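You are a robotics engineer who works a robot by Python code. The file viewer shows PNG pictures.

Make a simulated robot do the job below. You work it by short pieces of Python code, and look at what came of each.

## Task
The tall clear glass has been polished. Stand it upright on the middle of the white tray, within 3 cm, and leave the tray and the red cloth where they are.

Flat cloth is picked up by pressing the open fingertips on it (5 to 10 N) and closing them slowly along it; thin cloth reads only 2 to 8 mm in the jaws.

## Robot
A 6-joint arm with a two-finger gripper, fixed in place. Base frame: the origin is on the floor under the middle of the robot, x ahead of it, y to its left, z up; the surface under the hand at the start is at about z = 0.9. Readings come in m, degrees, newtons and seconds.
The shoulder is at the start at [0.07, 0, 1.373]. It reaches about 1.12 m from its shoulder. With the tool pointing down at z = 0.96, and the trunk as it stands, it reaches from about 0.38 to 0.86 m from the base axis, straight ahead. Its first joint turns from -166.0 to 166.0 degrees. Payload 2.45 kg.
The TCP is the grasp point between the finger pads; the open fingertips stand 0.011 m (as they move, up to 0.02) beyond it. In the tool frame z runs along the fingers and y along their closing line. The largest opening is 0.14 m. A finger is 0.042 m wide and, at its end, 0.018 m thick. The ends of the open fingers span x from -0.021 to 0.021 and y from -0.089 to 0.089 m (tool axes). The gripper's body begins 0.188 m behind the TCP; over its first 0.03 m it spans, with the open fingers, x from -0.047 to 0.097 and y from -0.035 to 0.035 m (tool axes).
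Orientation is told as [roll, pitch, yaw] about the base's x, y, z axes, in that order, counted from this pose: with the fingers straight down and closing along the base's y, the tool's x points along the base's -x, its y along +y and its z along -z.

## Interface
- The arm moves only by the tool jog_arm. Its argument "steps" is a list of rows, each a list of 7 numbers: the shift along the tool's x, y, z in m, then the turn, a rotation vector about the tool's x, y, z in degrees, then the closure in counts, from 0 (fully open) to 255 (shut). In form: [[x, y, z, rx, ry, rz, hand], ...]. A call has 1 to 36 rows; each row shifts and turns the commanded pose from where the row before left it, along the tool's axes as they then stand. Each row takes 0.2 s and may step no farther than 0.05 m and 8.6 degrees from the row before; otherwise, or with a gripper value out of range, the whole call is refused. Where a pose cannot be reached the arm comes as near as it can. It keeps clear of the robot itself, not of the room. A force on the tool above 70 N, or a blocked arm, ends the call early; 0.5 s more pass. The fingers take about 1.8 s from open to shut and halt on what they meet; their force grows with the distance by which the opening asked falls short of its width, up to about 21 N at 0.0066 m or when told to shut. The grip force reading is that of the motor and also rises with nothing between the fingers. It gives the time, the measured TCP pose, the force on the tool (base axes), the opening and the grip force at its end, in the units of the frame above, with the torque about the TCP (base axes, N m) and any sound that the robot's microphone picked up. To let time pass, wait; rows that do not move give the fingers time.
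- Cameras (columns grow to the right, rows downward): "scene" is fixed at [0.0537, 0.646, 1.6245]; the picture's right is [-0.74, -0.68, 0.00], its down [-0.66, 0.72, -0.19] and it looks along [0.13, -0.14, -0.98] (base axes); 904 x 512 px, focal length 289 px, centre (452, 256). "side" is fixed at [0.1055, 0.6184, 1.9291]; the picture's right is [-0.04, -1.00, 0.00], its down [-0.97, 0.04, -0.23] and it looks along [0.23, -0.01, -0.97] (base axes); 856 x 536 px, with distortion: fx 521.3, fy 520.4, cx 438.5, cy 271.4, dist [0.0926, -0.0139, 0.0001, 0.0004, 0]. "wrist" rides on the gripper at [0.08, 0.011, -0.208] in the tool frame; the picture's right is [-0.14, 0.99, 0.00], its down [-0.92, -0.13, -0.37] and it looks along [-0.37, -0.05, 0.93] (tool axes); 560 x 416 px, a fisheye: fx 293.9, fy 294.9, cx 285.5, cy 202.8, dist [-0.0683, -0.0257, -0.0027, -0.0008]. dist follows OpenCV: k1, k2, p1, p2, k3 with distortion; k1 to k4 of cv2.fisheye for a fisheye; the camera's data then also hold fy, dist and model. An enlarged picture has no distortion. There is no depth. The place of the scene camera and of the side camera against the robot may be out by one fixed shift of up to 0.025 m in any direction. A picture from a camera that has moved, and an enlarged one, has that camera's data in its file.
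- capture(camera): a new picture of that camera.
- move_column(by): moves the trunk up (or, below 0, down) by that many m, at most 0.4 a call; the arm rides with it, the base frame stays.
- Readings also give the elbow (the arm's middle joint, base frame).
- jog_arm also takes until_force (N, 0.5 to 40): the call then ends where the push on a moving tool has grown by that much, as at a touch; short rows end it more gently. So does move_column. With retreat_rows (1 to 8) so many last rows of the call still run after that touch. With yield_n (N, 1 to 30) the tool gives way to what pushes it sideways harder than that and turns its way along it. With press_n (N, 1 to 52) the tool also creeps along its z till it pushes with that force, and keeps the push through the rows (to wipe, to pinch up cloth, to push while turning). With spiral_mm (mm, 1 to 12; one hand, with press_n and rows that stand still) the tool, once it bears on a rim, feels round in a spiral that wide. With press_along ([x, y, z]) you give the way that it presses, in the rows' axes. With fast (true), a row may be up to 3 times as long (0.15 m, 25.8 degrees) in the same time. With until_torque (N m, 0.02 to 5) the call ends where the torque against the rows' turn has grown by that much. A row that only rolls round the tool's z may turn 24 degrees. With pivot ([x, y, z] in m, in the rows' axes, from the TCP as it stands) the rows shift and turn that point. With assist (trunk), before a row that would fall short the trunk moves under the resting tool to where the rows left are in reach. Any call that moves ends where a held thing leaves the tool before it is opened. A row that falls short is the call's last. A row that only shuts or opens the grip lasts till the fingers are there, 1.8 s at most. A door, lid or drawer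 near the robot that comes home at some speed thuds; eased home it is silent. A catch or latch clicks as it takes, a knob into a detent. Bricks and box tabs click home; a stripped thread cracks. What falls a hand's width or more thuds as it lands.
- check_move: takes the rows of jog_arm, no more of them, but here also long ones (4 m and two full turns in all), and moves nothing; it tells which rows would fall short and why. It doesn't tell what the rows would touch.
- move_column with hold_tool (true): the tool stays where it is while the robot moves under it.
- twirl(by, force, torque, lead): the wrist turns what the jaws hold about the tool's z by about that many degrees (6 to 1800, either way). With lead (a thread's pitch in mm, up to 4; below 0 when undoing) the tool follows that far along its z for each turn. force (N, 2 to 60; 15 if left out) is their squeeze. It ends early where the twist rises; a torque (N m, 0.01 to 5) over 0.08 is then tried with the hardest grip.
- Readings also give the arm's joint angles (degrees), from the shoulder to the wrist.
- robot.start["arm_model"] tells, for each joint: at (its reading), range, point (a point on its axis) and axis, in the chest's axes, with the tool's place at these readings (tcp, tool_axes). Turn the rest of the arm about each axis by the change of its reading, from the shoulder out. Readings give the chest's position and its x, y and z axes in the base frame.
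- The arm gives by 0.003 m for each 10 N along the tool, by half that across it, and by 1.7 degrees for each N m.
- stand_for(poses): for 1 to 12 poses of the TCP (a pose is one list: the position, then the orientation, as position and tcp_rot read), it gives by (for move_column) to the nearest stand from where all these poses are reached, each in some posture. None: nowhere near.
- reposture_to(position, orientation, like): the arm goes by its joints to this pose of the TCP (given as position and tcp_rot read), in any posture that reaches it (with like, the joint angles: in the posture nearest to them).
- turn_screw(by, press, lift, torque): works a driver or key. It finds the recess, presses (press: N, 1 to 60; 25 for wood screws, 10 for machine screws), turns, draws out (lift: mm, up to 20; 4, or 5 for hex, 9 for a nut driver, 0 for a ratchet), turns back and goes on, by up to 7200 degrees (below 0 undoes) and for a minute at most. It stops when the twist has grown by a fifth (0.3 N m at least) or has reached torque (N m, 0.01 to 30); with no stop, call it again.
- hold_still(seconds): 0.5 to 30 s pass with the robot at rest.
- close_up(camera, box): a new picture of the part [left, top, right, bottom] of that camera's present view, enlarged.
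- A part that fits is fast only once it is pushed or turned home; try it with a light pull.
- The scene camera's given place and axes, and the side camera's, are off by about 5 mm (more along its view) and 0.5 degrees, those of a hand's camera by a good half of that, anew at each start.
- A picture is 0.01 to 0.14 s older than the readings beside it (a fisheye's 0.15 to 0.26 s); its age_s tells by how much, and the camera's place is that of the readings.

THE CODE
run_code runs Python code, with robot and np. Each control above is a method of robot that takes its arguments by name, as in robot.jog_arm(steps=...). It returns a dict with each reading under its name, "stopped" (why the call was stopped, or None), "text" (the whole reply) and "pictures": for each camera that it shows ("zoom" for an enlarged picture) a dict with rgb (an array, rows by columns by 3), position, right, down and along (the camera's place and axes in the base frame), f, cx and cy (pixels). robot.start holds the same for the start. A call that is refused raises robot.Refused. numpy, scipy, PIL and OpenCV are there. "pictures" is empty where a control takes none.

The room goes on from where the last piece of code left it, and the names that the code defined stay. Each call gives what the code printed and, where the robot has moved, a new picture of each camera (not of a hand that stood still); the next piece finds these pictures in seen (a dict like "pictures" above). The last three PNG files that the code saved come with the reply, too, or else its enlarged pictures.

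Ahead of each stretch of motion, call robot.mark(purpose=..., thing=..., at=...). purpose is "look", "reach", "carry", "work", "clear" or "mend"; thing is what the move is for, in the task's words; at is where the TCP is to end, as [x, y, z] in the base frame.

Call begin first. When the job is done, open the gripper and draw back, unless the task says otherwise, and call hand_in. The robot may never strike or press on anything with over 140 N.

Request:
begin()

```text
The code runs in /workdir/runs/start0.
t: 0.0
position: [0.5053, 0.4163, 1.1327]
tcp_rot: [-0.1, 0.1, 0.0]
ft_force: [0.1, 0.1, -0.4]
wrist_torque: [0.02, -0.03, 0.01]
grip_width: 0.14
grasp_force: 0.1
joint angles: [-43.7, 38.0, 0.0, 93.3, 0.0, 48.8, 43.7]
elbow: [0.2776, 0.1966, 1.6794]
trunk travel left (down, up): [-0.183, 0.047]
chest position: [0.0393, 0.0004, 1.3733]
chest axes: [[1.0, 0.0004, 0.0], [-0.0004, 1.0, 0.0], [0.0, 0.0, 1.0]]
at 0 s; pictures: scene, wrist, side
```

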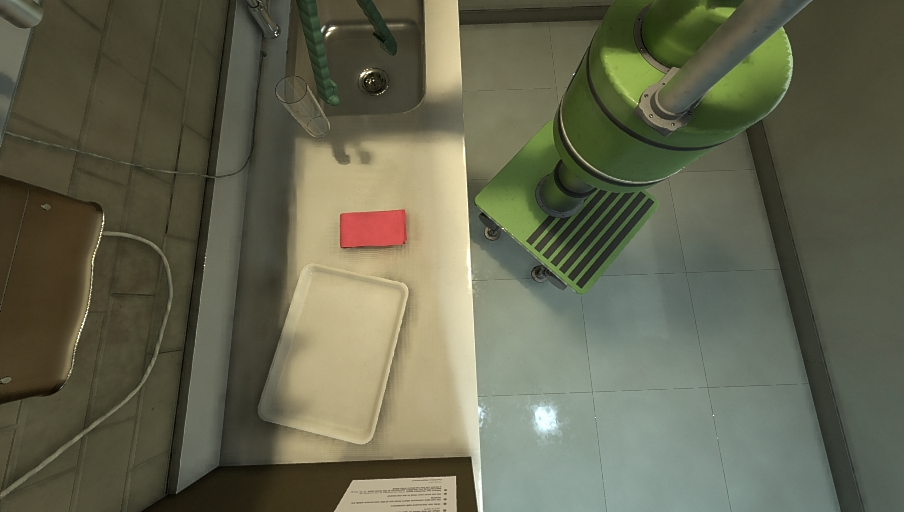

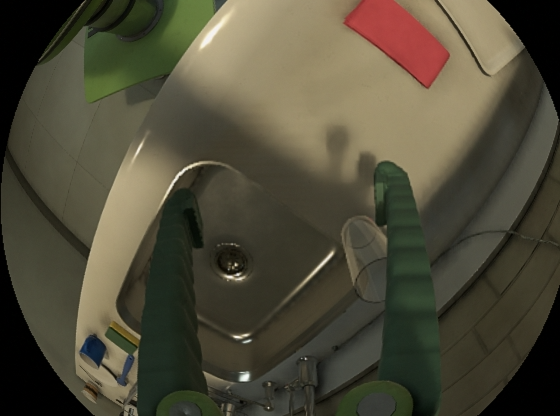

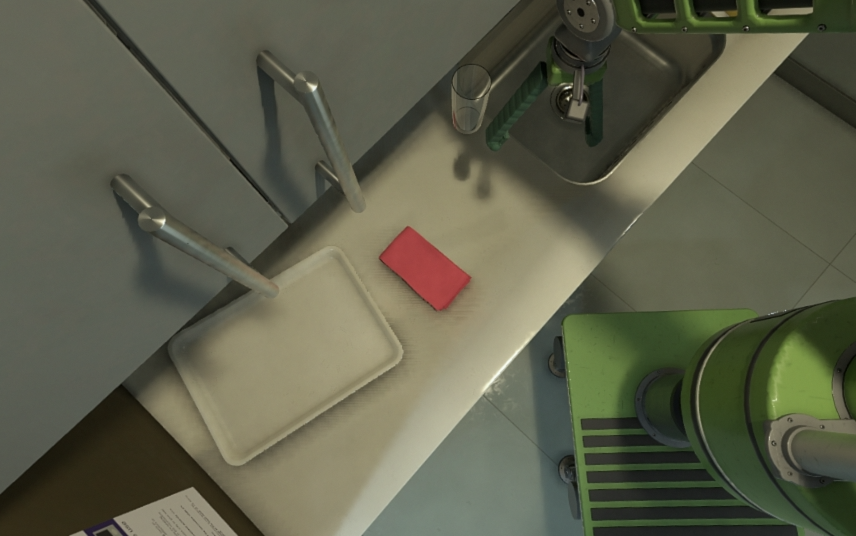

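```python
import json
print({k:v for k,v in robot.start.items() if k not in('pictures','text')})
for k,v in robot.start['pictures'].items():
    print(k,{a:b for a,b in v.items() if a!='rgb'})
z1=robot.close_up(camera='scene',box=[255,55,355,155])
z2=robot.close_up(camera='side',box=[420,50,520,150])
z3=robot.close_up(camera='wrist',box=[310,195,430,315])
for z in (z1,z2,z3):
    print({a:(b if a!='rgb' else b.shape) for a,b in z['pictures']['zoom'].items()})
```

```text
{'stopped': None, 't': 0.0, 'position': [0.5053, 0.4163, 1.1327], 'tcp_rot': [-0.1, 0.1, 0.0], 'ft_force': [0.1, 0.1, -0.4], 'wrist_torque': [0.02, -0.03, 0.01], 'grip_width': 0.14, 'grasp_force': 0.1, 'joint angles': [-43.7, 38.0, 0.0, 93.3, 0.0, 48.8, 43.7], 'elbow': [0.2776, 0.1966, 1.6794], 'trunk travel left (down, up)': [-0.183, 0.047], 'chest position': [0.0393, 0.0004, 1.3733], 'chest axes': [[1.0, 0.0004, 0.0], [-0.0004, 1.0, 0.0], [0.0, 0.0, 1.0]], 'arm_model': {'at': [-43.74, 37.97, 0.0, 93.26, 0.0, 48.78, 43.71], 'range': [[-164.0, 164.0], [-84.0, 118.0], [0.0, 0.0], [2.0, 147.0], [-164.0, 164.0], [-115.0, 115.0], [-172.0, 172.0]], 'point': [[0.03, 0.0, -0.175], [0.03, 0.0, 0.0], [0.0855, 0.0531, 0.0984], [0.2377, 0.1988, 0.3033], [0.3236, 0.2809, 0.2525], [0.4655, 0.4167, 0.0804], [0.4655, 0.4167, 0.0104]], 'axis': [[0.0, 0.0, -1.0], [-0.6913, 0.7225, 0.0], [0.0, 0.0, 0.0], [-0.6913, 0.7225, 0.0], [0.5434, 0.52, -0.659], [-0.6914, 0.7225, 0.0], [0.0, 0.0, -1.0]], 'slides': [False, False, False, False, False, False, False], 'tcp': [0.4655, 0.4167, -0.2396], 'tool_axes': [[-1.0, -0.0004, 0.0], [-0.0004, 1.0, 0.0], [0.0, 0.0, -1.0]]}}
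scene {'position': array([0.0537, 0.646 , 1.6245]), 'right': array([-0.7376, -0.6752,  0.    ]), 'down': array([-0.6627,  0.7239, -0.1919]), 'along': array([ 0.1295, -0.1415, -0.9814]), 'f': 289.4, 'cx': 452.0, 'cy': 256.0, 'age_s': 0.046}
wrist {'position': array([0.4269, 0.4266, 1.3414]), 'right': array([1.361e-01, 9.907e-01, 8.000e-04]), 'down': array([ 0.9209, -0.1267,  0.3687]), 'along': array([ 0.3653, -0.0495, -0.9296]), 'f': 293.9, 'cx': 285.5, 'cy': 202.8, 'fy': 294.9, 'dist': array([-0.0683, -0.0257, -0.0027, -0.0008]), 'model': 'fisheye', 'age_s': 0.187}
side {'position': array([0.1055, 0.6184, 1.9291]), 'right': array([-0.0385, -0.9993,  0.    ]), 'down': array([-0.973 ,  0.0375, -0.2278]), 'along': array([ 0.2277, -0.0088, -0.9737]), 'f': 521.3, 'cx': 438.5, 'cy': 271.4, 'fy': 520.4, 'dist': array([ 0.0926, -0.0139,  0.0001,  0.0004,  0.    ]), 'model': 'radial', 'age_s': 0.04}
{'position': array([0.0537, 0.646 , 1.6245]), 'right': array([-0.7376, -0.6752,  0.    ]), 'down': array([-0.6627,  0.7239, -0.1919]), 'along': array([ 0.1295, -0.1415, -0.9814]), 'f': 1481.6, 'cx': 1204.6, 'cy': 1029.1, 'age_s': 0.046, 'rgb': (512, 904, 3)}
{'position': array([0.1055, 0.6184, 1.9291]), 'right': array([-0.0385, -0.9993,  0.    ]), 'down': array([-0.973 ,  0.0375, -0.2278]), 'along': array([ 0.2277, -0.0088, -0.9737]), 'f': 2865.5, 'cx': 256.2, 'cy': 1200.1, 'age_s': 0.04, 'rgb': (537, 856, 3)}
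{'position': array([0.4269, 0.4266, 1.3414]), 'right': array([1.361e-01, 9.907e-01, 8.000e-04]), 'down': array([ 0.9209, -0.1267,  0.3687]), 'along': array([ 0.3653, -0.0495, -0.9296]), 'f': 1100.6, 'cx': -92.0, 'cy': 43.8, 'age_s': 0.187, 'rgb': (560, 560, 3)}
at 0 s; pictures: 002_zoom.png, 003_zoom.png, 004_zoom.png
```

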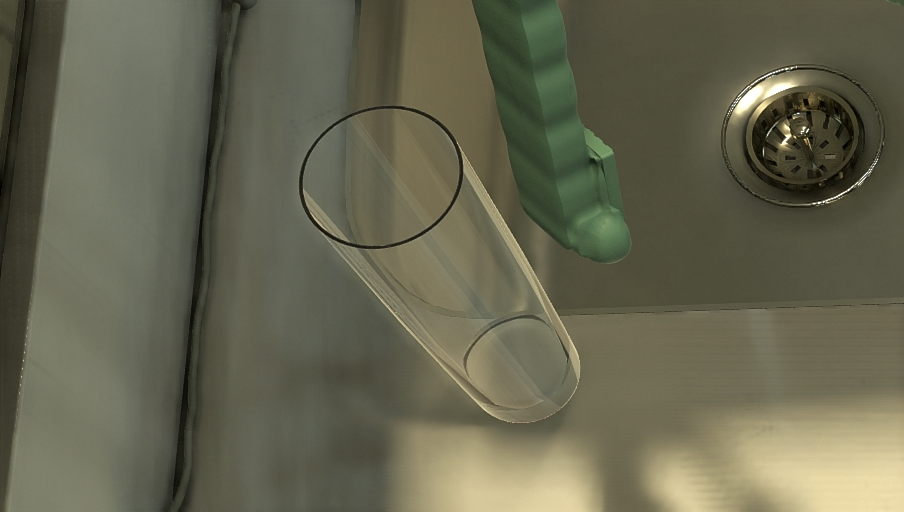

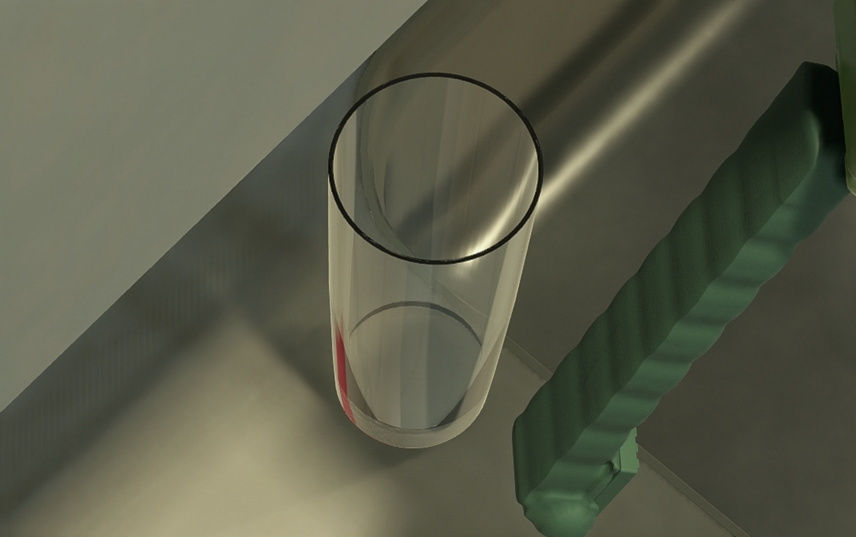

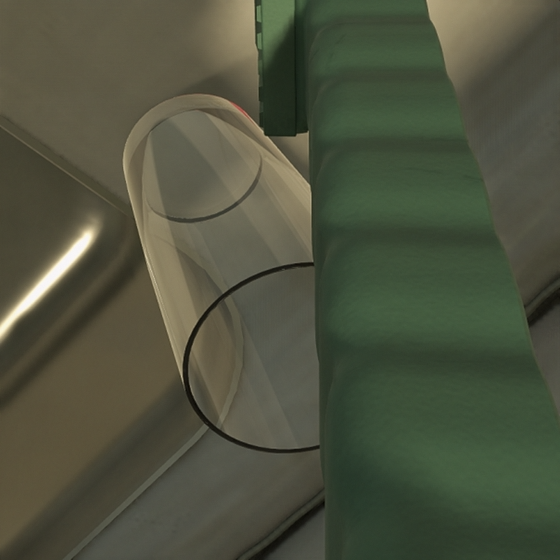

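```python
import cv2
from PIL import Image
from scipy.optimize import least_squares
from scipy.spatial.transform import Rotation as Rot
def ray(c,u,v):
    if 'dist' in c and c.get('model') is not None:
        K=np.array([[c['f'],0,c['cx']],[0,c.get('fy',c['f']),c['cy']],[0,0,1]])
        p=np.array([[[u,v]]],float)
        if c['model']=='fisheye': x,y=cv2.fisheye.undistortPoints(p,K,np.array(c['dist']))[0,0]
        else: x,y=cv2.undistortPoints(p,K,np.array(c['dist']))[0,0]
    else:
        x=(u-c['cx'])/c['f'];y=(v-c['cy'])/c['f']
    d=c['along']+x*c['right']+y*c['down']
    return np.array(c['position']),d/np.linalg.norm(d)
def onz(c,u,v,z):
    o,d=ray(c,u,v);return o+d*(z-o[2])/d[2]
def proj(c,P):
    P=np.atleast_2d(P)-c['position']
    X=np.stack([P@c['right'],P@c['down'],P@c['along']],1)
    if c.get('model') is not None:
        K=np.array([[c['f'],0,c['cx']],[0,c.get('fy',c['f']),c['cy']],[0,0,1]])
        if c['model']=='fisheye': return cv2.fisheye.projectPoints(X[None].astype(float),np.zeros(3),np.zeros(3),K,np.array(c['dist']))[0][0]
        return cv2.projectPoints(X.astype(float),np.zeros(3),np.zeros(3),K,np.array(c['dist']))[0][:,0]
    return np.stack([c['cx']+c['f']*X[:,0]/X[:,2],c['cy']+c['f']*X[:,1]/X[:,2]],1)
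def tri(rs):
    A=np.zeros((3,3));b=np.zeros(3)
    for o,d in rs:
        M=np.eye(3)-np.outer(d,d);A+=M;b+=M@o
    p=np.linalg.solve(A,b)
    return p,[np.linalg.norm(np.cross(p-o,d)) for o,d in rs]
Z=[z['pictures']['zoom'] for z in (z1,z2,z3)]
S=robot.start['pictures']
np.set_printoptions(precision=4,suppress=True)
# rim dark pixels
inits=[((381.5,177),(167,135),-25),((436,168),(212,189),10),((293,358),(222,184),-22)]
rims=[]
for c,e in zip(Z,inits):
    g=c['rgb'].astype(float).mean(2)
    m=np.zeros(g.shape,np.uint8);cv2.ellipse(m,e,255,22)
    bg=cv2.medianBlur(g.astype(np.uint8),15).astype(float)
    mm=(m>0)&(g<0.55*bg)
    if c is Z[2]: mm[:,308:]=False
    pts=np.argwhere(mm)[:,::-1].astype(np.float32)
    el=cv2.fitEllipse(pts);print(len(pts),el);rims.append(pts)
for z in (1.02,1.04,1.05,1.06,1.08):
    out=[]
    for c,p in zip(Z,rims):
        Q=np.array([onz(c,u,v,z) for u,v in p[::3]])[:,:2]
        r=least_squares(lambda x:np.linalg.norm(Q-x[:2],axis=1)-x[2],[*Q.mean(0),0.03],loss='soft_l1',f_scale=0.001)
        out.append(r.x)
    print(z,*out)
z4=robot.close_up(camera='scene',box=[240,195,440,460])
z5=robot.close_up(camera='side',box=[150,215,490,480])
z6=robot.close_up(camera='wrist',box=[330,0,540,110])
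```

```text
1356 ((380.6372985839844, 176.83056640625), (137.46038818359375, 163.3625946044922), 70.98643493652344)
2413 ((435.2889709472656, 168.1876983642578), (187.89739990234375, 210.5215606689453), 94.26846313476562)
1400 ((298.3695983886719, 357.3939208984375), (182.45895385742188, 230.67771911621094), 73.46917724609375)
1.02 [0.6931 0.5191 0.0376] [0.6928 0.5319 0.0375] [0.692  0.5303 0.0403]
1.04 [0.6719 0.5233 0.0363] [0.6798 0.5338 0.0366] [0.6755 0.5239 0.0377]
1.05 [0.6613 0.5254 0.0357] [0.6734 0.5348 0.0362] [0.6672 0.5207 0.0365]
1.06 [0.6508 0.5275 0.0351] [0.6669 0.5358 0.0358] [0.659  0.5174 0.0352]
1.08 [0.6296 0.5317 0.0339] [0.654  0.5377 0.035 ] [0.6425 0.511  0.0327]
at 0 s; pictures: 005_zoom.png, 006_zoom.png, 007_zoom.png
```

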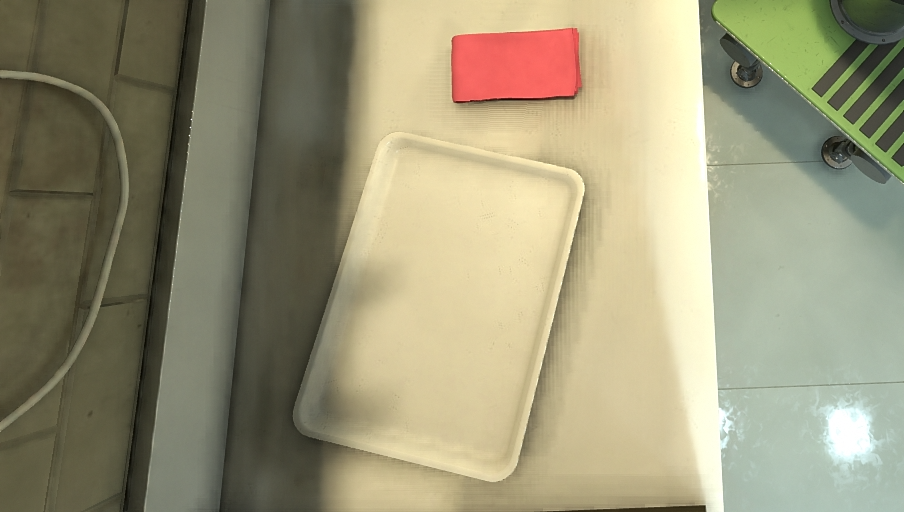

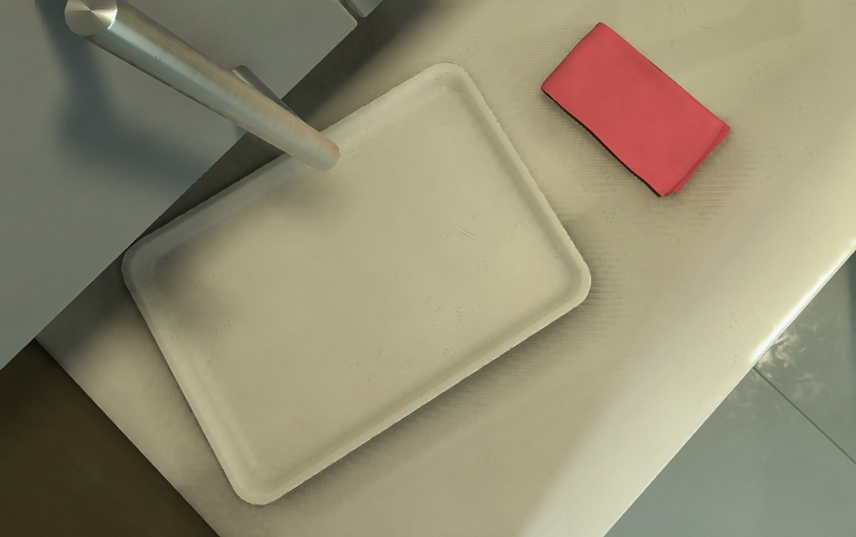

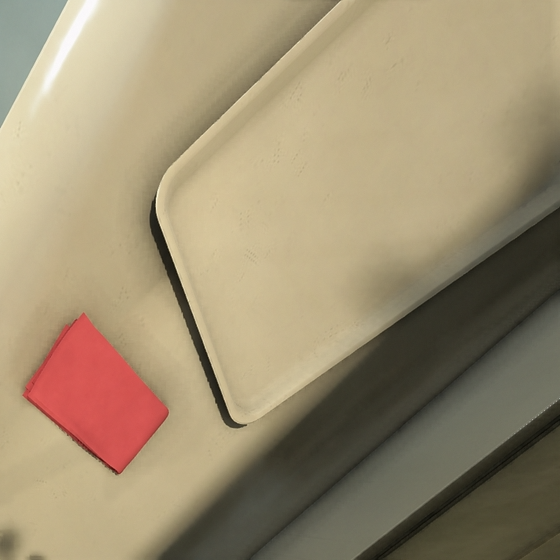

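```python
za=robot.close_up(camera='scene',box=[330,195,420,265])
zb=robot.close_up(camera='side',box=[370,220,480,320])
zc=robot.close_up(camera='wrist',box=[340,0,460,100])
```

```text
at 0 s; pictures: 008_zoom.png, 009_zoom.png, 010_zoom.png
```

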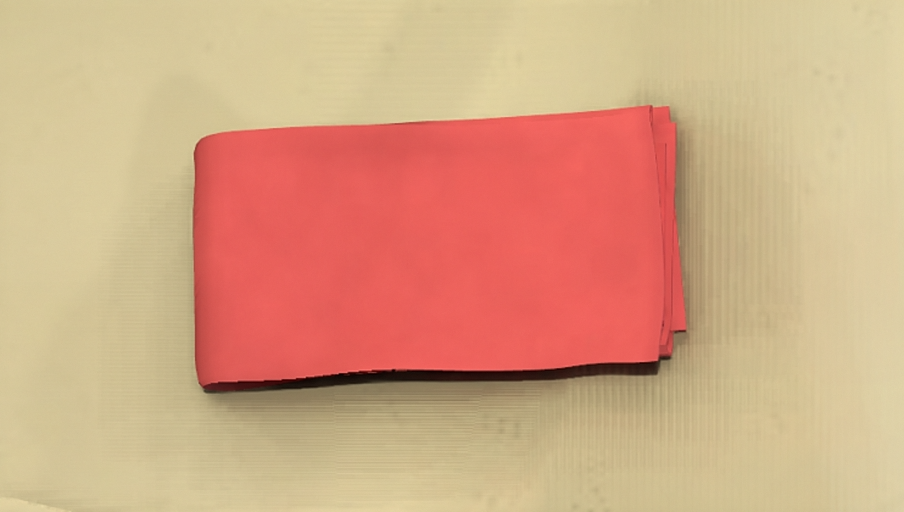

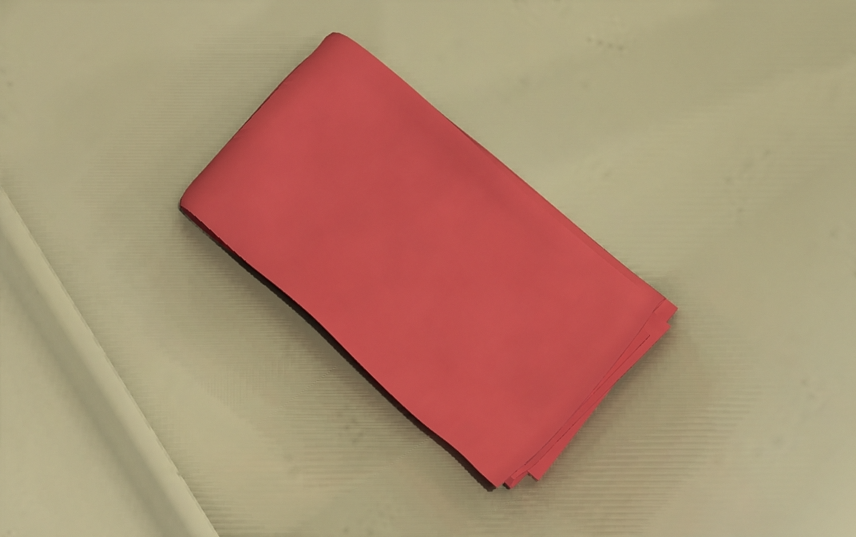

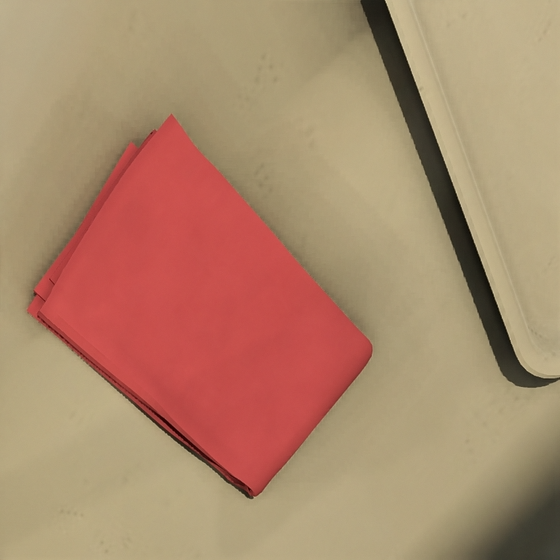

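```python
zd=robot.close_up(camera='scene',box=[300,20,420,115])
ze=robot.close_up(camera='side',box=[475,60,625,165])
zf=robot.close_up(camera='wrist',box=[190,220,270,300])
```

```text
at 0 s; pictures: 011_zoom.png, 012_zoom.png, 013_zoom.png
```

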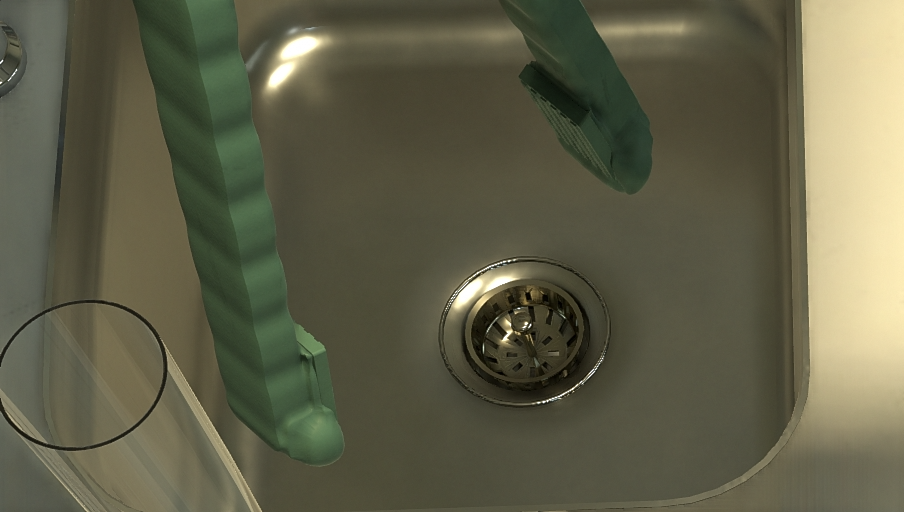

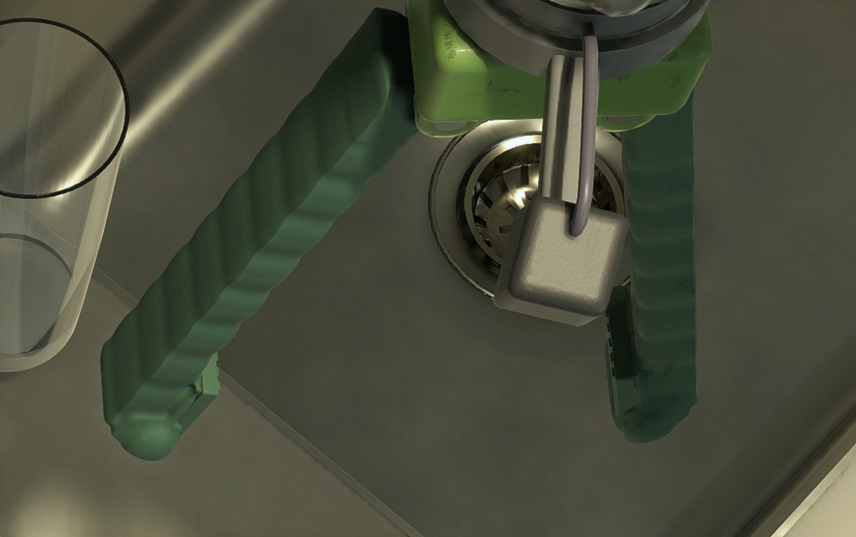

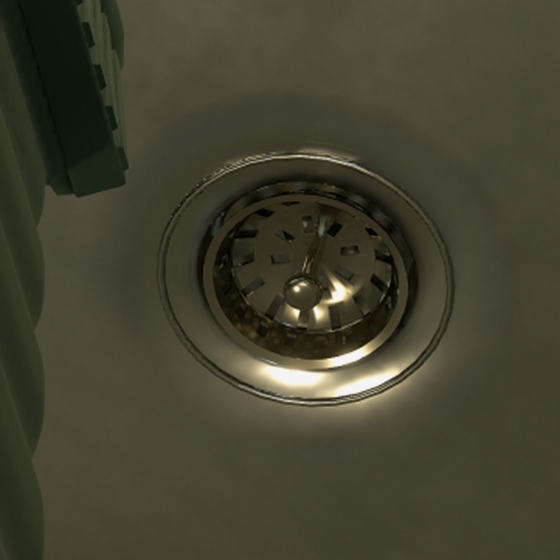

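```python
zp=lambda z:z['pictures']['zoom']
def adj(c,dt,dr):
    R=Rot.from_rotvec(dr).as_matrix();d=dict(c)
    d['position']=c['position']+dt
    for k in('right','down','along'): d[k]=R@c[k]
    return d
obs=[ # list of (cam, zoom, u, v, sigma px)
 [(0,za,650,105,3),(1,zb,665,299,3),(2,zc,38,314,3)],
 [(0,za,658,361,3),(1,zb,497,487,3),(2,zc,172,114,3)],
 [(0,za,686,330,3),(1,zb,537,480,3),(2,zc,132,143,3)],
 [(0,za,202,385,6),(1,zb,181,205,6),(2,zc,373,350,6)],
 [(0,za,200,140,6),(1,zb,335,33,6),(2,zc,255,495,6)],
 [(0,zd,523,319,2),(2,zf,303,292,2)],
 [(0,zd,524.5,331,2),(2,zf,305.5,279,3)],
]
tcp0=np.array(robot.start['position'])
def cams(x):
    s=x[:3]
    return [(s+x[3:6],x[6:9]),(s+x[9:12],x[12:15]),(x[15:18],x[18:21])]
def res(x):
    C=cams(x);r=[*(x[:3]/0.012),*(x[3:6]/0.004),*(x[6:9]/0.006),*(x[9:12]/0.004),*(x[12:15]/0.006),*(x[15:18]/0.002),*(x[18:21]/0.0035)]
    g=x[21:25];f=x[25:28];P=x[28:].reshape(-1,3)
    for p,ob in zip(P,obs):
        for i,z,u,v,s in ob: r+=list((proj(adj(zp(z),*C[i]),p)[0]-[u,v])/s)
    for i in range(3):
        c=adj(Z[i],*C[i]);pts=rims[i][::len(rims[i])//60]
        Q=np.array([onz(c,u,v,g[2]) for u,v in pts])[:,:2]
        r+=list((np.linalg.norm(Q-g[:2],axis=1)-g[3])/0.002)
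    for sg,i,z,u,v in[(1,0,zd,312,437),(-1,0,zd,630,170),(1,1,ze,147,432),(-1,1,ze,645,418)]:
        r+=list((proj(adj(zp(z),*C[i]),tcp0+f*[1,sg,1])[0]-[u,v])/6)
    r+=list((f-[-0.012,0.08,-0.002])/0.004)
    return np.array(r)
P0=[tri([ray(zp(z),u,v) for i,z,u,v,s in ob])[0] for ob in obs]
x0=np.r_[np.zeros(21),0.67,0.525,1.04,0.037,-0.012,0.08,-0.002,np.ravel(P0)]
sol=least_squares(res,x0,x_scale=0.01)
x=sol.x;C=cams(x);sd=np.sqrt(np.diag(np.linalg.inv(sol.jac.T@sol.jac)))
print(sol.cost,C);print('rim',x[21:25],sd[21:25]);print('f',x[25:28]);print(x[28:].reshape(-1,3),sd[28:31])
print(sol.fun[:21]);print(sol.fun[21:21+38]);print(sol.fun[-11:])
```

```text
7.9295797701536745 [(array([-0.007 , -0.0077,  0.0063]), array([ 0.0022, -0.0032,  0.0058])), (array([-0.0069, -0.0099,  0.0021]), array([-0.0041,  0.001 , -0.0009])), (array([-0.0003, -0.0002, -0.0001]), array([-0.0008,  0.0015, -0.0012]))]
rim [0.6688 0.5204 1.0469 0.0365] [0.0044 0.0016 0.0049 0.0005]
f [-0.0101  0.0806 -0.0021]
[[0.3258 0.5336 0.9086]
 [0.2554 0.5994 0.9167]
 [0.2593 0.5843 0.9054]
 [0.368  0.7137 0.9108]
 [0.4326 0.6533 0.9141]
 [0.792  0.2431 0.7629]
 [0.7948 0.2418 0.7504]] [0.0026 0.002  0.0071]
[-0.5458 -0.6917  0.3321 -0.1056  0.1593  0.5775  0.3699 -0.5327  0.9673
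 -0.0763 -0.3899 -0.4668 -0.6767  0.169  -0.1426 -0.1457 -0.0896 -0.0407
 -0.2348  0.417  -0.3547]
[ 0.3829  0.1282 -0.073  -0.3892  0.1823 -0.0224 -0.0077 -0.0921 -0.0702
  0.0888 -0.0102  0.0153 -0.0873  0.0596  0.0635 -0.0148 -0.0671 -0.0387
 -0.1214  0.0805  0.1621  0.0493  0.0066  0.0232 -0.2866  0.224   0.3944
  0.0522 -0.0001  0.0082 -0.7304  0.1949 -0.3984 -0.1704  0.347  -0.093
  0.2858  0.1219]
[ 0.6826  0.386  -0.3072 -0.8253 -0.0743  0.3815 -0.1946 -0.135   0.4734
  0.1507 -0.0293]
at 0 s; pictures: none, as the robot has not moved
```

```python
SC=adj(S['scene'],*C[0]);SD=adj(S['side'],*C[1]);WR=adj(S['wrist'],*C[2])
T=[adj(zp(z),*C[i]) for i,z in enumerate((z4,z5,z6))]
edges=[[((410,133),(565,167)),((583,195),(518,462)),((488,480),(308,437)),((294,410),(378,148))],
       [((468,74),(587,265)),((580,304),(275,500)),((236,491),(124,275)),((132,245),(430,68))],
       [((227,408),(157,215)),((170,165),(340,0)),None,((252,421),(559,208))]]
def inter(a,b):
    t=np.linalg.solve(np.c_[a[1]-a[0],b[0]-b[1]],b[0]-a[0]);return a[0]+t[0]*(a[1]-a[0])
for z in(0.91,0.92,0.93):
  for c,E in zip(T,edges):
    L=[None if e is None else [onz(c,*p,z)[:2] for p in e] for e in E]
    K=[inter(L[i],L[(i+1)%4]) if L[i] is not None and L[(i+1)%4] is not None else np.full(2,np.nan) for i in range(4)]
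    print(z,*K,'mid',np.mean(K,0),np.linalg.norm(K[0]-K[1]).round(3),np.linalg.norm(K[0]-K[3]).round(3))
print('counter front',onz(SC,461,100,0.9),onz(SC,476,440,0.9),onz(SD,360,535,0.9),onz(SD,808,35,0.9))
print('counter back',onz(SC,250,140,0.9),onz(SC,220,465,0.9))
print('fridge foot',onz(SC,220,466,0.9),onz(SC,470,457,0.9),onz(SD,122,383,0.9),onz(SD,262,535,0.9))
for z in(1.35,1.4,1.45,1.5,1.55):
    print('cab bottom',z,onz(SD,0,492,z),onz(SD,288,224,z),onz(SD,520,0,z),'handle',onz(SD,358,207,z),onz(SD,272,291,z), 'scene',onz(SC,30,15,z))
# glass foot
for i,(u,v) in enumerate([(516,362),(414,366),(202,163)]):
    print(onz(adj(Z[i],*C[i]),u,v,0.912))
zg=robot.close_up(camera='scene',box=[0,0,300,200])
zh=robot.close_up(camera='scene',box=[0,150,300,512])
zi=robot.close_up(camera='wrist',box=[200,220,500,416])
```

```text
0.91 [0.1719 0.6588] [-0.0184  0.9804] [0.219  1.1223] [0.4095 0.7987] mid [0.1955 0.8901] 0.374 0.276
0.91 [0.1692 0.659 ] [-0.0208  0.9827] [0.2193 1.1225] [0.4078 0.7994] mid [0.1939 0.8909] 0.375 0.277
0.91 [0.1615 0.6642] [nan nan] [nan nan] [0.4031 0.8049] mid [nan nan] nan 0.28
0.92 [0.1702 0.6585] [-0.0175  0.9757] [0.2166 1.1156] [0.4044 0.7965] mid [0.1934 0.8866] 0.369 0.272
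0.92 [0.1685 0.6585] [-0.0196  0.979 ] [0.2182 1.1175] [0.4048 0.7975] mid [0.193  0.8881] 0.372 0.274
0.92 [0.1677 0.6586] [nan nan] [nan nan] [0.4037 0.7961] mid [nan nan] nan 0.273
0.93 [0.1684 0.6583] [-0.0166  0.9709] [0.2142 1.1089] [0.3994 0.7943] mid [0.1914 0.8831] 0.363 0.268
0.93 [0.1679 0.658 ] [-0.0185  0.9754] [0.217  1.1124] [0.4018 0.7957] mid [0.192  0.8854] 0.368 0.271
0.93 [0.1738 0.6531] [nan nan] [nan nan] [0.4042 0.7874] mid [nan nan] nan 0.267
counter front [0.4379 0.182  0.9   ] [-0.1856  0.8125  0.9   ] [-0.1377  0.7534  0.9   ] [ 0.8305 -0.2191  0.9   ]
counter back [0.7865 0.6764 0.9   ] [0.204  1.2444 0.9   ]
fridge foot [0.2024 1.2456 0.9   ] [-0.199   0.8478  0.9   ] [0.1469 1.195  0.9   ] [-0.1278  0.9254  0.9   ]
cab bottom 1.35 [0.0279 1.04   1.35  ] [0.2971 0.7729 1.35  ] [0.5837 0.4837 1.35  ] handle [0.3153 0.6922 1.35  ] [0.2185 0.7886 1.35  ] scene [0.6521 0.7252 1.35  ]
cab bottom 1.4 [0.034  1.0029 1.4   ] [0.28   0.7587 1.4   ] [0.542  0.4944 1.4   ] handle [0.2966 0.685  1.4   ] [0.2082 0.7731 1.4   ] scene [0.5443 0.7097 1.4   ]
cab bottom 1.45 [0.0401 0.9658 1.45  ] [0.263  0.7446 1.45  ] [0.5003 0.5052 1.45  ] handle [0.278  0.6778 1.45  ] [0.1979 0.7576 1.45  ] scene [0.4365 0.6943 1.45  ]
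cab bottom 1.5 [0.0461 0.9287 1.5   ] [0.2459 0.7305 1.5   ] [0.4585 0.5159 1.5   ] handle [0.2594 0.6706 1.5   ] [0.1876 0.7422 1.5   ] scene [0.3287 0.6788 1.5   ]
cab bottom 1.55 [0.0522 0.8916 1.55  ] [0.2288 0.7163 1.55  ] [0.4168 0.5266 1.55  ] handle [0.2407 0.6634 1.55  ] [0.1773 0.7267 1.55  ] scene [0.2209 0.6633 1.55  ]
[0.6702 0.5199 0.912 ]
[0.6689 0.52   0.912 ]
[0.6679 0.5229 0.912 ]
at 0 s; pictures: 014_zoom.png, 015_zoom.png, 016_zoom.png
```

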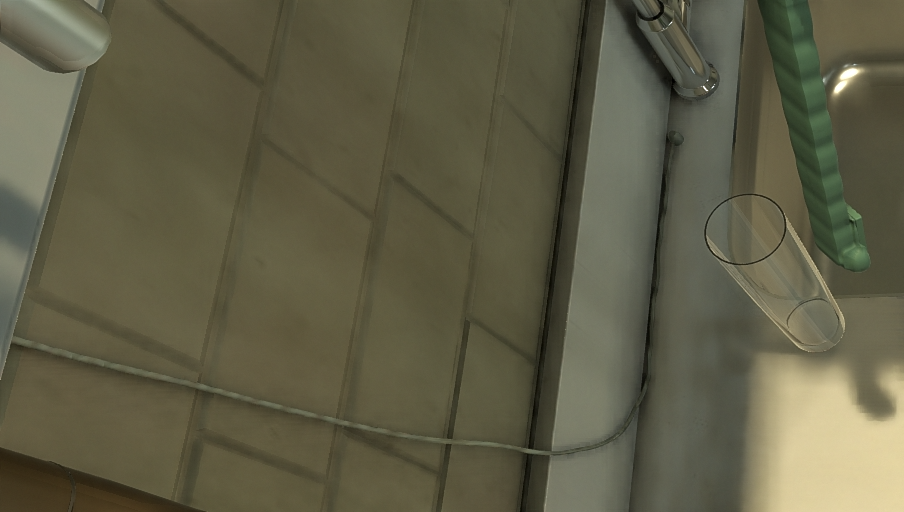

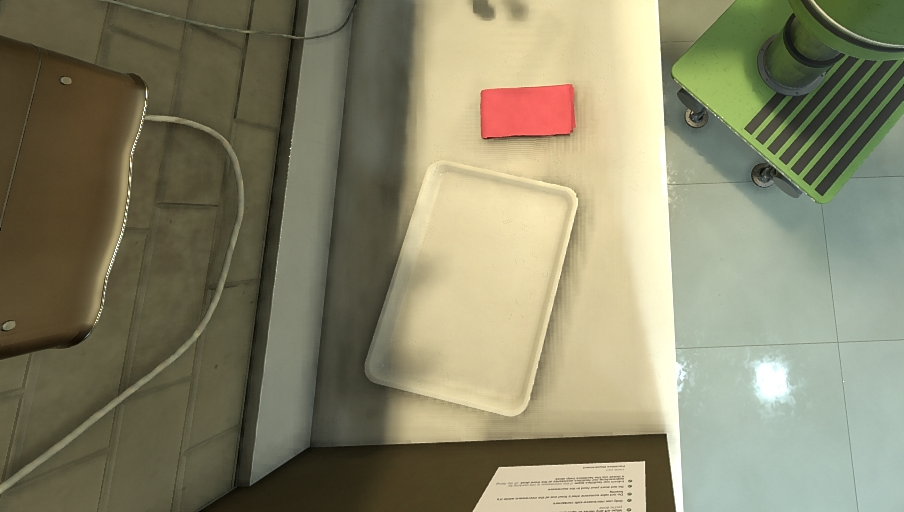

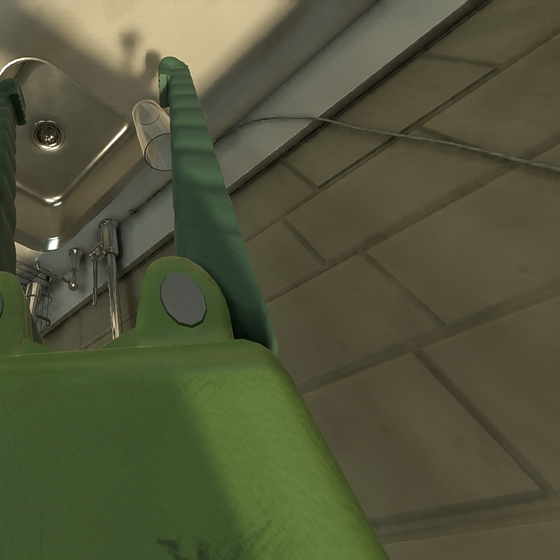

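```python
from scipy.spatial.transform import Slerp
R0=np.diag([-1.,1,-1])
def Rof(rpy): return Rot.from_euler('xyz',rpy,degrees=True).as_matrix()@R0
def rpyof(R): return Rot.from_matrix(R@R0).as_euler('xyz',degrees=True)
def rows_of(p,R,poses):
    rows=[]
    for q,Q,h in poses:
        rows.append([*map(float,R.T@(q-p)),*map(float,Rot.from_matrix(R.T@Q).as_rotvec(degrees=True)),int(round(h))]);p,R=q,Q
    return rows
def bez(P,s):
    P=[np.array(p,float) for p in P]
    while len(P)>1: P=[a+(b-a)*s for a,b in zip(P,P[1:])]
    return P[0]
ss=lambda s:(lambda u:u*u*(3-2*u))(min(1,max(0,s)))
def slerp(A,B,s): return A@Rot.from_rotvec(s*Rot.from_matrix(A.T@B).as_rotvec()).as_matrix()
TILT=55
G=np.array([0.669,0.5205,0.982]);Rg=Rof([0,-TILT,41])
TR=np.array([0.193,0.887,0.987]);Rt=Rof([0,-TILT,82])
print(Rg[:,2],Rg[:,0])
pre=G-0.095*Rg[:,2]
p,R=tcp0,Rof(robot.start['tcp_rot'])
N=14
poses1=[(bez([p,pre-0.06*Rg[:,2],pre],ss(k/N)),slerp(R,Rg,ss(k/N)),0) for k in range(1,N+1)]
rows1=rows_of(p,R,poses1)
for q,Q,h in poses1:
    F=np.array([q+Q@[a,b,c] for a in(-.021,.021) for b in(-.089,-.07,.07,.089) for c in(0.011,-0.03)])
    dd=np.hypot(np.maximum(np.linalg.norm(F[:,:2]-G[:2],axis=1)-0.038,0),np.maximum(F[:,2]-1.05,0)).min()
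    w=q-0.32*Q[:,2]
    print(q,'gap',round(dd,3),'wrist d,z',round(w[:2]@[.711,.703],3),round(w[2],3))
print(max(np.linalg.norm(r[3:6]) for r in rows1))
print(robot.check_move(steps=rows_of(p,R,poses1+[(G,Rg,0),(G+[0,0,.07],Rg,0),(TR+[0,0,.07],Rt,0),(TR,Rt,0),(TR-0.16*Rt[:,2],Rt,0)]))['text'])
```

```text
[ 0.6182  0.5374 -0.5736] [-0.4329 -0.3763 -0.8192]
[0.5073 0.4169 1.1309] gap 0.126 wrist d,z 0.65 1.451
[0.5127 0.4187 1.1259] gap 0.121 wrist d,z 0.644 1.446
[0.5209 0.4214 1.1185] gap 0.114 wrist d,z 0.633 1.436
[0.531  0.425  1.1093] gap 0.105 wrist d,z 0.619 1.423
[0.5423 0.4295 1.099 ] gap 0.095 wrist d,z 0.603 1.406
[0.554  0.4345 1.0883] gap 0.085 wrist d,z 0.585 1.385
[0.5655 0.44   1.0777] gap 0.076 wrist d,z 0.567 1.361
[0.5763 0.4458 1.0678] gap 0.068 wrist d,z 0.55 1.334
[0.586  0.4516 1.0589] gap 0.062 wrist d,z 0.535 1.306
[0.5944 0.4571 1.0512] gap 0.057 wrist d,z 0.522 1.28
[0.6011 0.462  1.045 ] gap 0.054 wrist d,z 0.513 1.256
[0.6061 0.4659 1.0404] gap 0.053 wrist d,z 0.507 1.237
[0.6092 0.4685 1.0375] gap 0.052 wrist d,z 0.504 1.225
[0.6103 0.4694 1.0365] gap 0.052 wrist d,z 0.502 1.22
7.208150789258764
would fall short: row 8, 9, 10, 11, 12, 13, 14, 15, 16, 17, 18, 19 (row 8: the arm can't take that pose from this posture; short by 0.013 m and 6.0 degrees; another posture of the arm reaches the last pose; with assist the robot looks for a place from which the rows are in reach)
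at 0 s; pictures: scene, wrist, side
```

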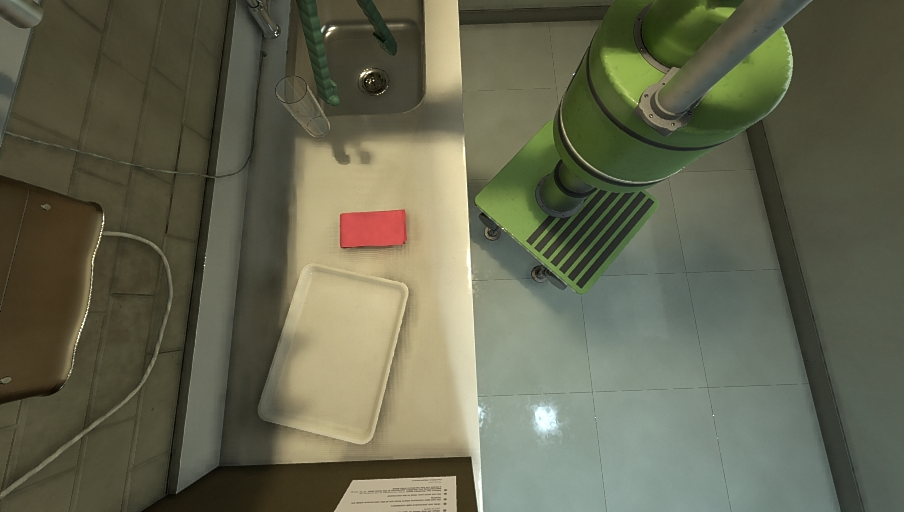

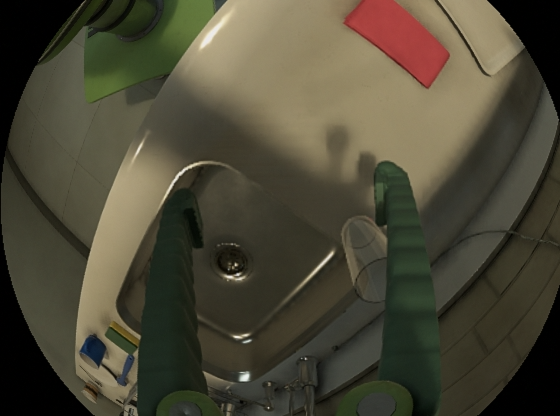

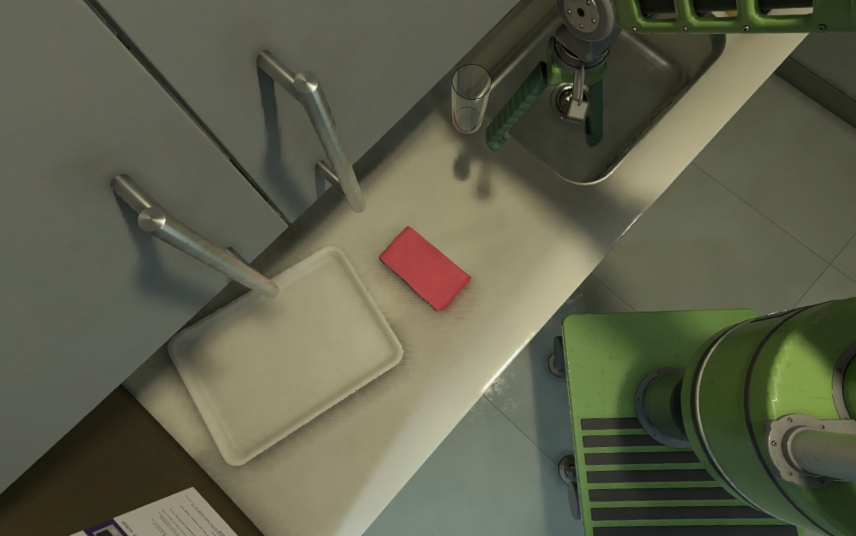

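```python
AM=robot.start['arm_model'];CH=np.array(robot.start['chest position']);CA=np.array(robot.start['chest axes']).T
def fk(q,ch=CH):
    R=np.eye(3);t=np.zeros(3);pts=[]
    for a0,a,pt,ax in zip(AM['at'],q,AM['point'],AM['axis']):
        pt=np.array(pt);pts.append(ch+CA@(R@pt+t))
        Ri=Rot.from_rotvec(np.array(ax)*np.radians(a-a0)).as_matrix()
        t=t+R@(pt-Ri@pt);R=R@Ri
    return ch+CA@(R@AM['tcp']+t),CA@R@np.array(AM['tool_axes']).T,np.array(pts)
idx=[0,1,3,4,5,6]
def ik(p,R,q0,ch=CH):
    def f(v):
        q=np.zeros(7);q[idx]=v;a,B,_=fk(q,ch)
        return np.r_[a-p,0.3*Rot.from_matrix(B.T@R).as_rotvec()]
    s=least_squares(f,np.array(q0)[idx],method='lm');q=np.zeros(7);q[idx]=s.x
    return q,np.linalg.norm(s.fun)
q0=np.array(AM['at'])
np.set_printoptions(precision=3,suppress=True,linewidth=160)
for tilt in(25,30,35,40,45,55,65,70):
    Rg_=Rof([0,-tilt,39.6]);Rt_=Rof([0,-tilt,80.2])
    out=[]
    for P_,R_ in((G-0.095*Rg_[:,2],Rg_),(G,Rg_),(G+[0,0,.07],Rg_),(TR+[0,0,.07],Rt_),(TR,Rt_),(TR-0.14*Rt_[:,2],Rt_)):
        az=np.degrees(np.arctan2(P_[1],P_[0]-CH[0]))
        q,e=ik(P_,Rof([0,-tilt,az]),[-az,60,0,90,0,5,0]);out.append(f"{q[1]:.0f}/{q[3]:.0f}/{q[5]:.0f}"+('!' if e>1e-3 else ''))
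    print(tilt,out)
```

```text
25 ['48/91/16', '61/80/15', '54/81/20', '68/49/37', '75/47/33', '54/70/31']
30 ['47/98/6', '60/85/5', '52/87/11', '65/59/26', '71/56/22', '51/80/19']
35 ['46/104/-5', '59/90/-4', '52/92/2', '63/66/16', '69/64/12', '49/88/8']
40 ['46/109/-15', '59/94/-13', '51/96/-8', '61/72/7', '68/69/3', '48/95/-3']
45 ['48/113/-25', '60/97/-22', '52/100/-17', '61/77/-3', '68/74/-7', '48/101/-14']
55 ['53/118/-46', '63/101/-39', '55/105/-35', '62/84/-21', '70/80/-25', '52/109/-35']
65 ['61/120/-66', '68/102/-56', '59/108/-52', '65/88/-38', '73/82/-41', '59/112/-56']
70 ['65/119/-75', '71/102/-63', '62/108/-60', '67/88/-45', '76/82/-48', '63/112/-65']
at 0 s; pictures: none, as the robot has not moved
```

```python
J1=(CH+CA@np.array([0.03,0,0]))[:2]
azof=lambda P:np.degrees(np.arctan2(P[1]-J1[1],P[0]-J1[0]))
def Rpl(P,tilt,roll=0): return Rot.from_euler('ZYZ',[azof(P),-tilt,roll],degrees=True).as_matrix()@R0
Rg=Rpl(G,TILT);Rt=Rpl(TR,TILT);pre=G-0.095*Rg[:,2]
print(azof(tcp0),azof(G),azof(TR))
for name,(p,R) in dict(meas=(tcp0,Rof(robot.start['tcp_rot'])),nom=(tcp0,Rof([0,0,0]))).items():
    N=14;poses1=[]
    for k in range(1,N+1):
        s=ss(k/N);P_=bez([p,pre-0.06*Rg[:,2],pre],s)
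        poses1.append((P_,Rpl(P_,TILT*s,-azof(tcp0)*(1-s)),0))
    rest=[(G,Rg,0),(G+[0,0,.07],Rg,0),(TR+[0,0,.07],Rt,0),(TR,Rt,0),(TR-0.16*Rt[:,2],Rt,0)]
    print(name,robot.check_move(steps=rows_of(p,R,poses1+rest))['text'])
q=q0
for P_,Q,h in poses1+rest:
    q,e=ik(P_,Q,q);print(q,round(e,4))
```

```text
43.64757022485431 40.933364670524135 82.05715915012605
meas every row is in reach
nom every row is in reach
[-43.542  37.879   0.     93.949  -0.     47.38   43.008] 0.0
[-43.308  37.504   0.     95.666  -0.     43.794  41.227] 0.0
[-42.974  37.05    0.     98.256  -0.001  38.21   38.491] 0.0
[-42.59   36.708   0.    101.464  -0.002  30.935  34.993] 0.0
[-42.199  36.686   0.    105.003  -0.005  22.287  30.923] 0.0
[-41.838  37.181   0.    108.567  -0.01   12.617  26.474] 0.0
[-41.531  38.33    0.    111.853  -0.068   2.329  21.887] 0.0
[-41.289  40.167   0.    114.599   0.023  -8.107  17.152] 0.0
[-41.117  42.589   0.    116.631   0.011 -18.172  12.709] 0.0
[-41.006  45.352   0.    117.896   0.008 -27.331   8.64 ] 0.0
[-40.946  48.112   0.    118.485   0.006 -35.09    5.142] 0.0
[-40.921  50.491   0.    118.603   0.006 -41.033   2.406] 0.0
[-40.915  52.132   0.    118.51    0.005 -44.827   0.625] 0.0
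[-40.914  52.734   0.    118.445   0.005 -46.165  -0.011] 0.0
[-40.914  63.288   0.    101.086   0.006 -39.36   -0.012] 0.0
[-40.914  54.496   0.    105.384   0.006 -34.867  -0.012] 0.0
[-82.038  61.552   0.     84.406   0.01  -20.946  -0.015] 0.0
[-82.038  69.546   0.     79.987   0.009 -24.52   -0.014] 0.0
[-82.038  49.395   0.    112.074   0.006 -36.456  -0.012] 0.0
at 0 s; pictures: scene, wrist, side
```

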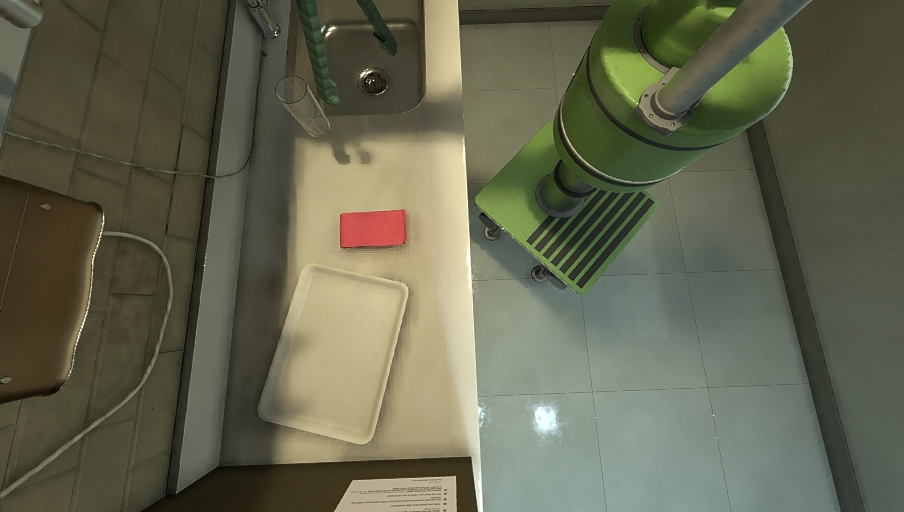

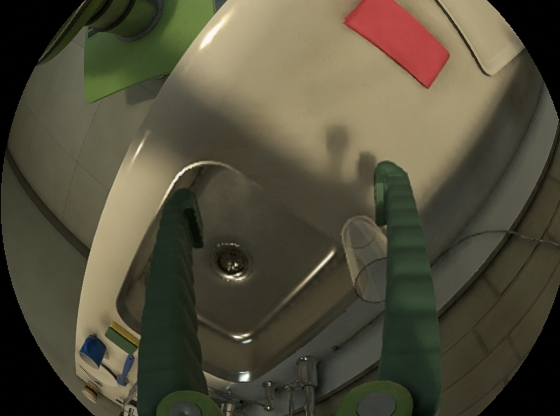

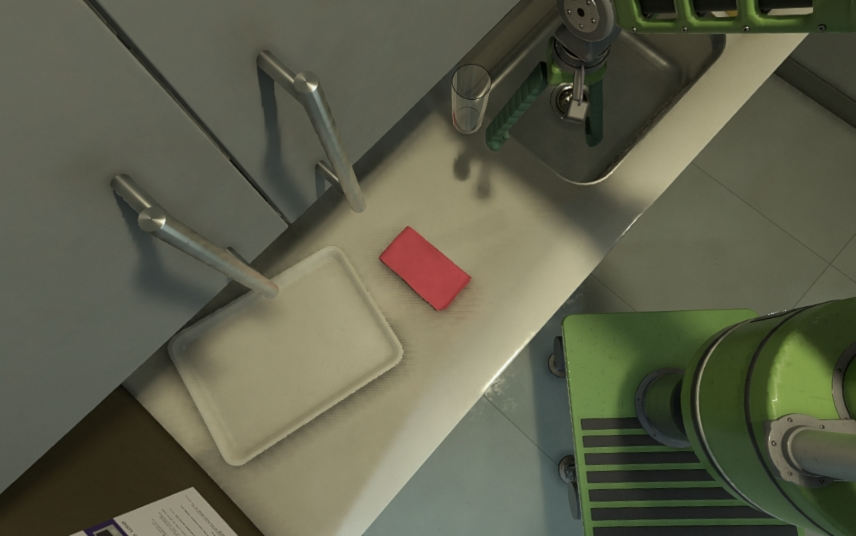

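```python
robot.mark(purpose='reach',thing='tall clear glass',at=G.tolist())
r=robot.jog_arm(steps=rows_of(tcp0,Rof([0,0,0]),poses1))
print(r['text']);print(pre,rpyof(Rg))
```

```text
t: 3.3
position: [0.6102, 0.4698, 1.0375]
tcp_rot: [-0.2, -55.0, 41.2]
ft_force: [-0.4, 1.0, -0.4]
wrist_torque: [0.01, -0.01, -0.01]
grip_width: 0.14
grasp_force: 0.0
joint angles: [-41.0, 52.5, 0.0, 118.5, 0.1, -45.9, -0.2]
elbow: [0.3378, 0.2311, 1.595]
joints allow a turn about the tool's z of: [170.0, -170.0]
trunk travel left (down, up): [-0.183, 0.047]
chest position: [0.0393, 0.0, 1.3733]
chest axes: [[1.0, 0.0, 0.0], [0.0, 1.0, 0.0003], [0.0, -0.0003, 1.0]]
[0.61  0.47  1.036] [  0.    -55.     40.933]
at 3 s; pictures: scene, wrist, side
```

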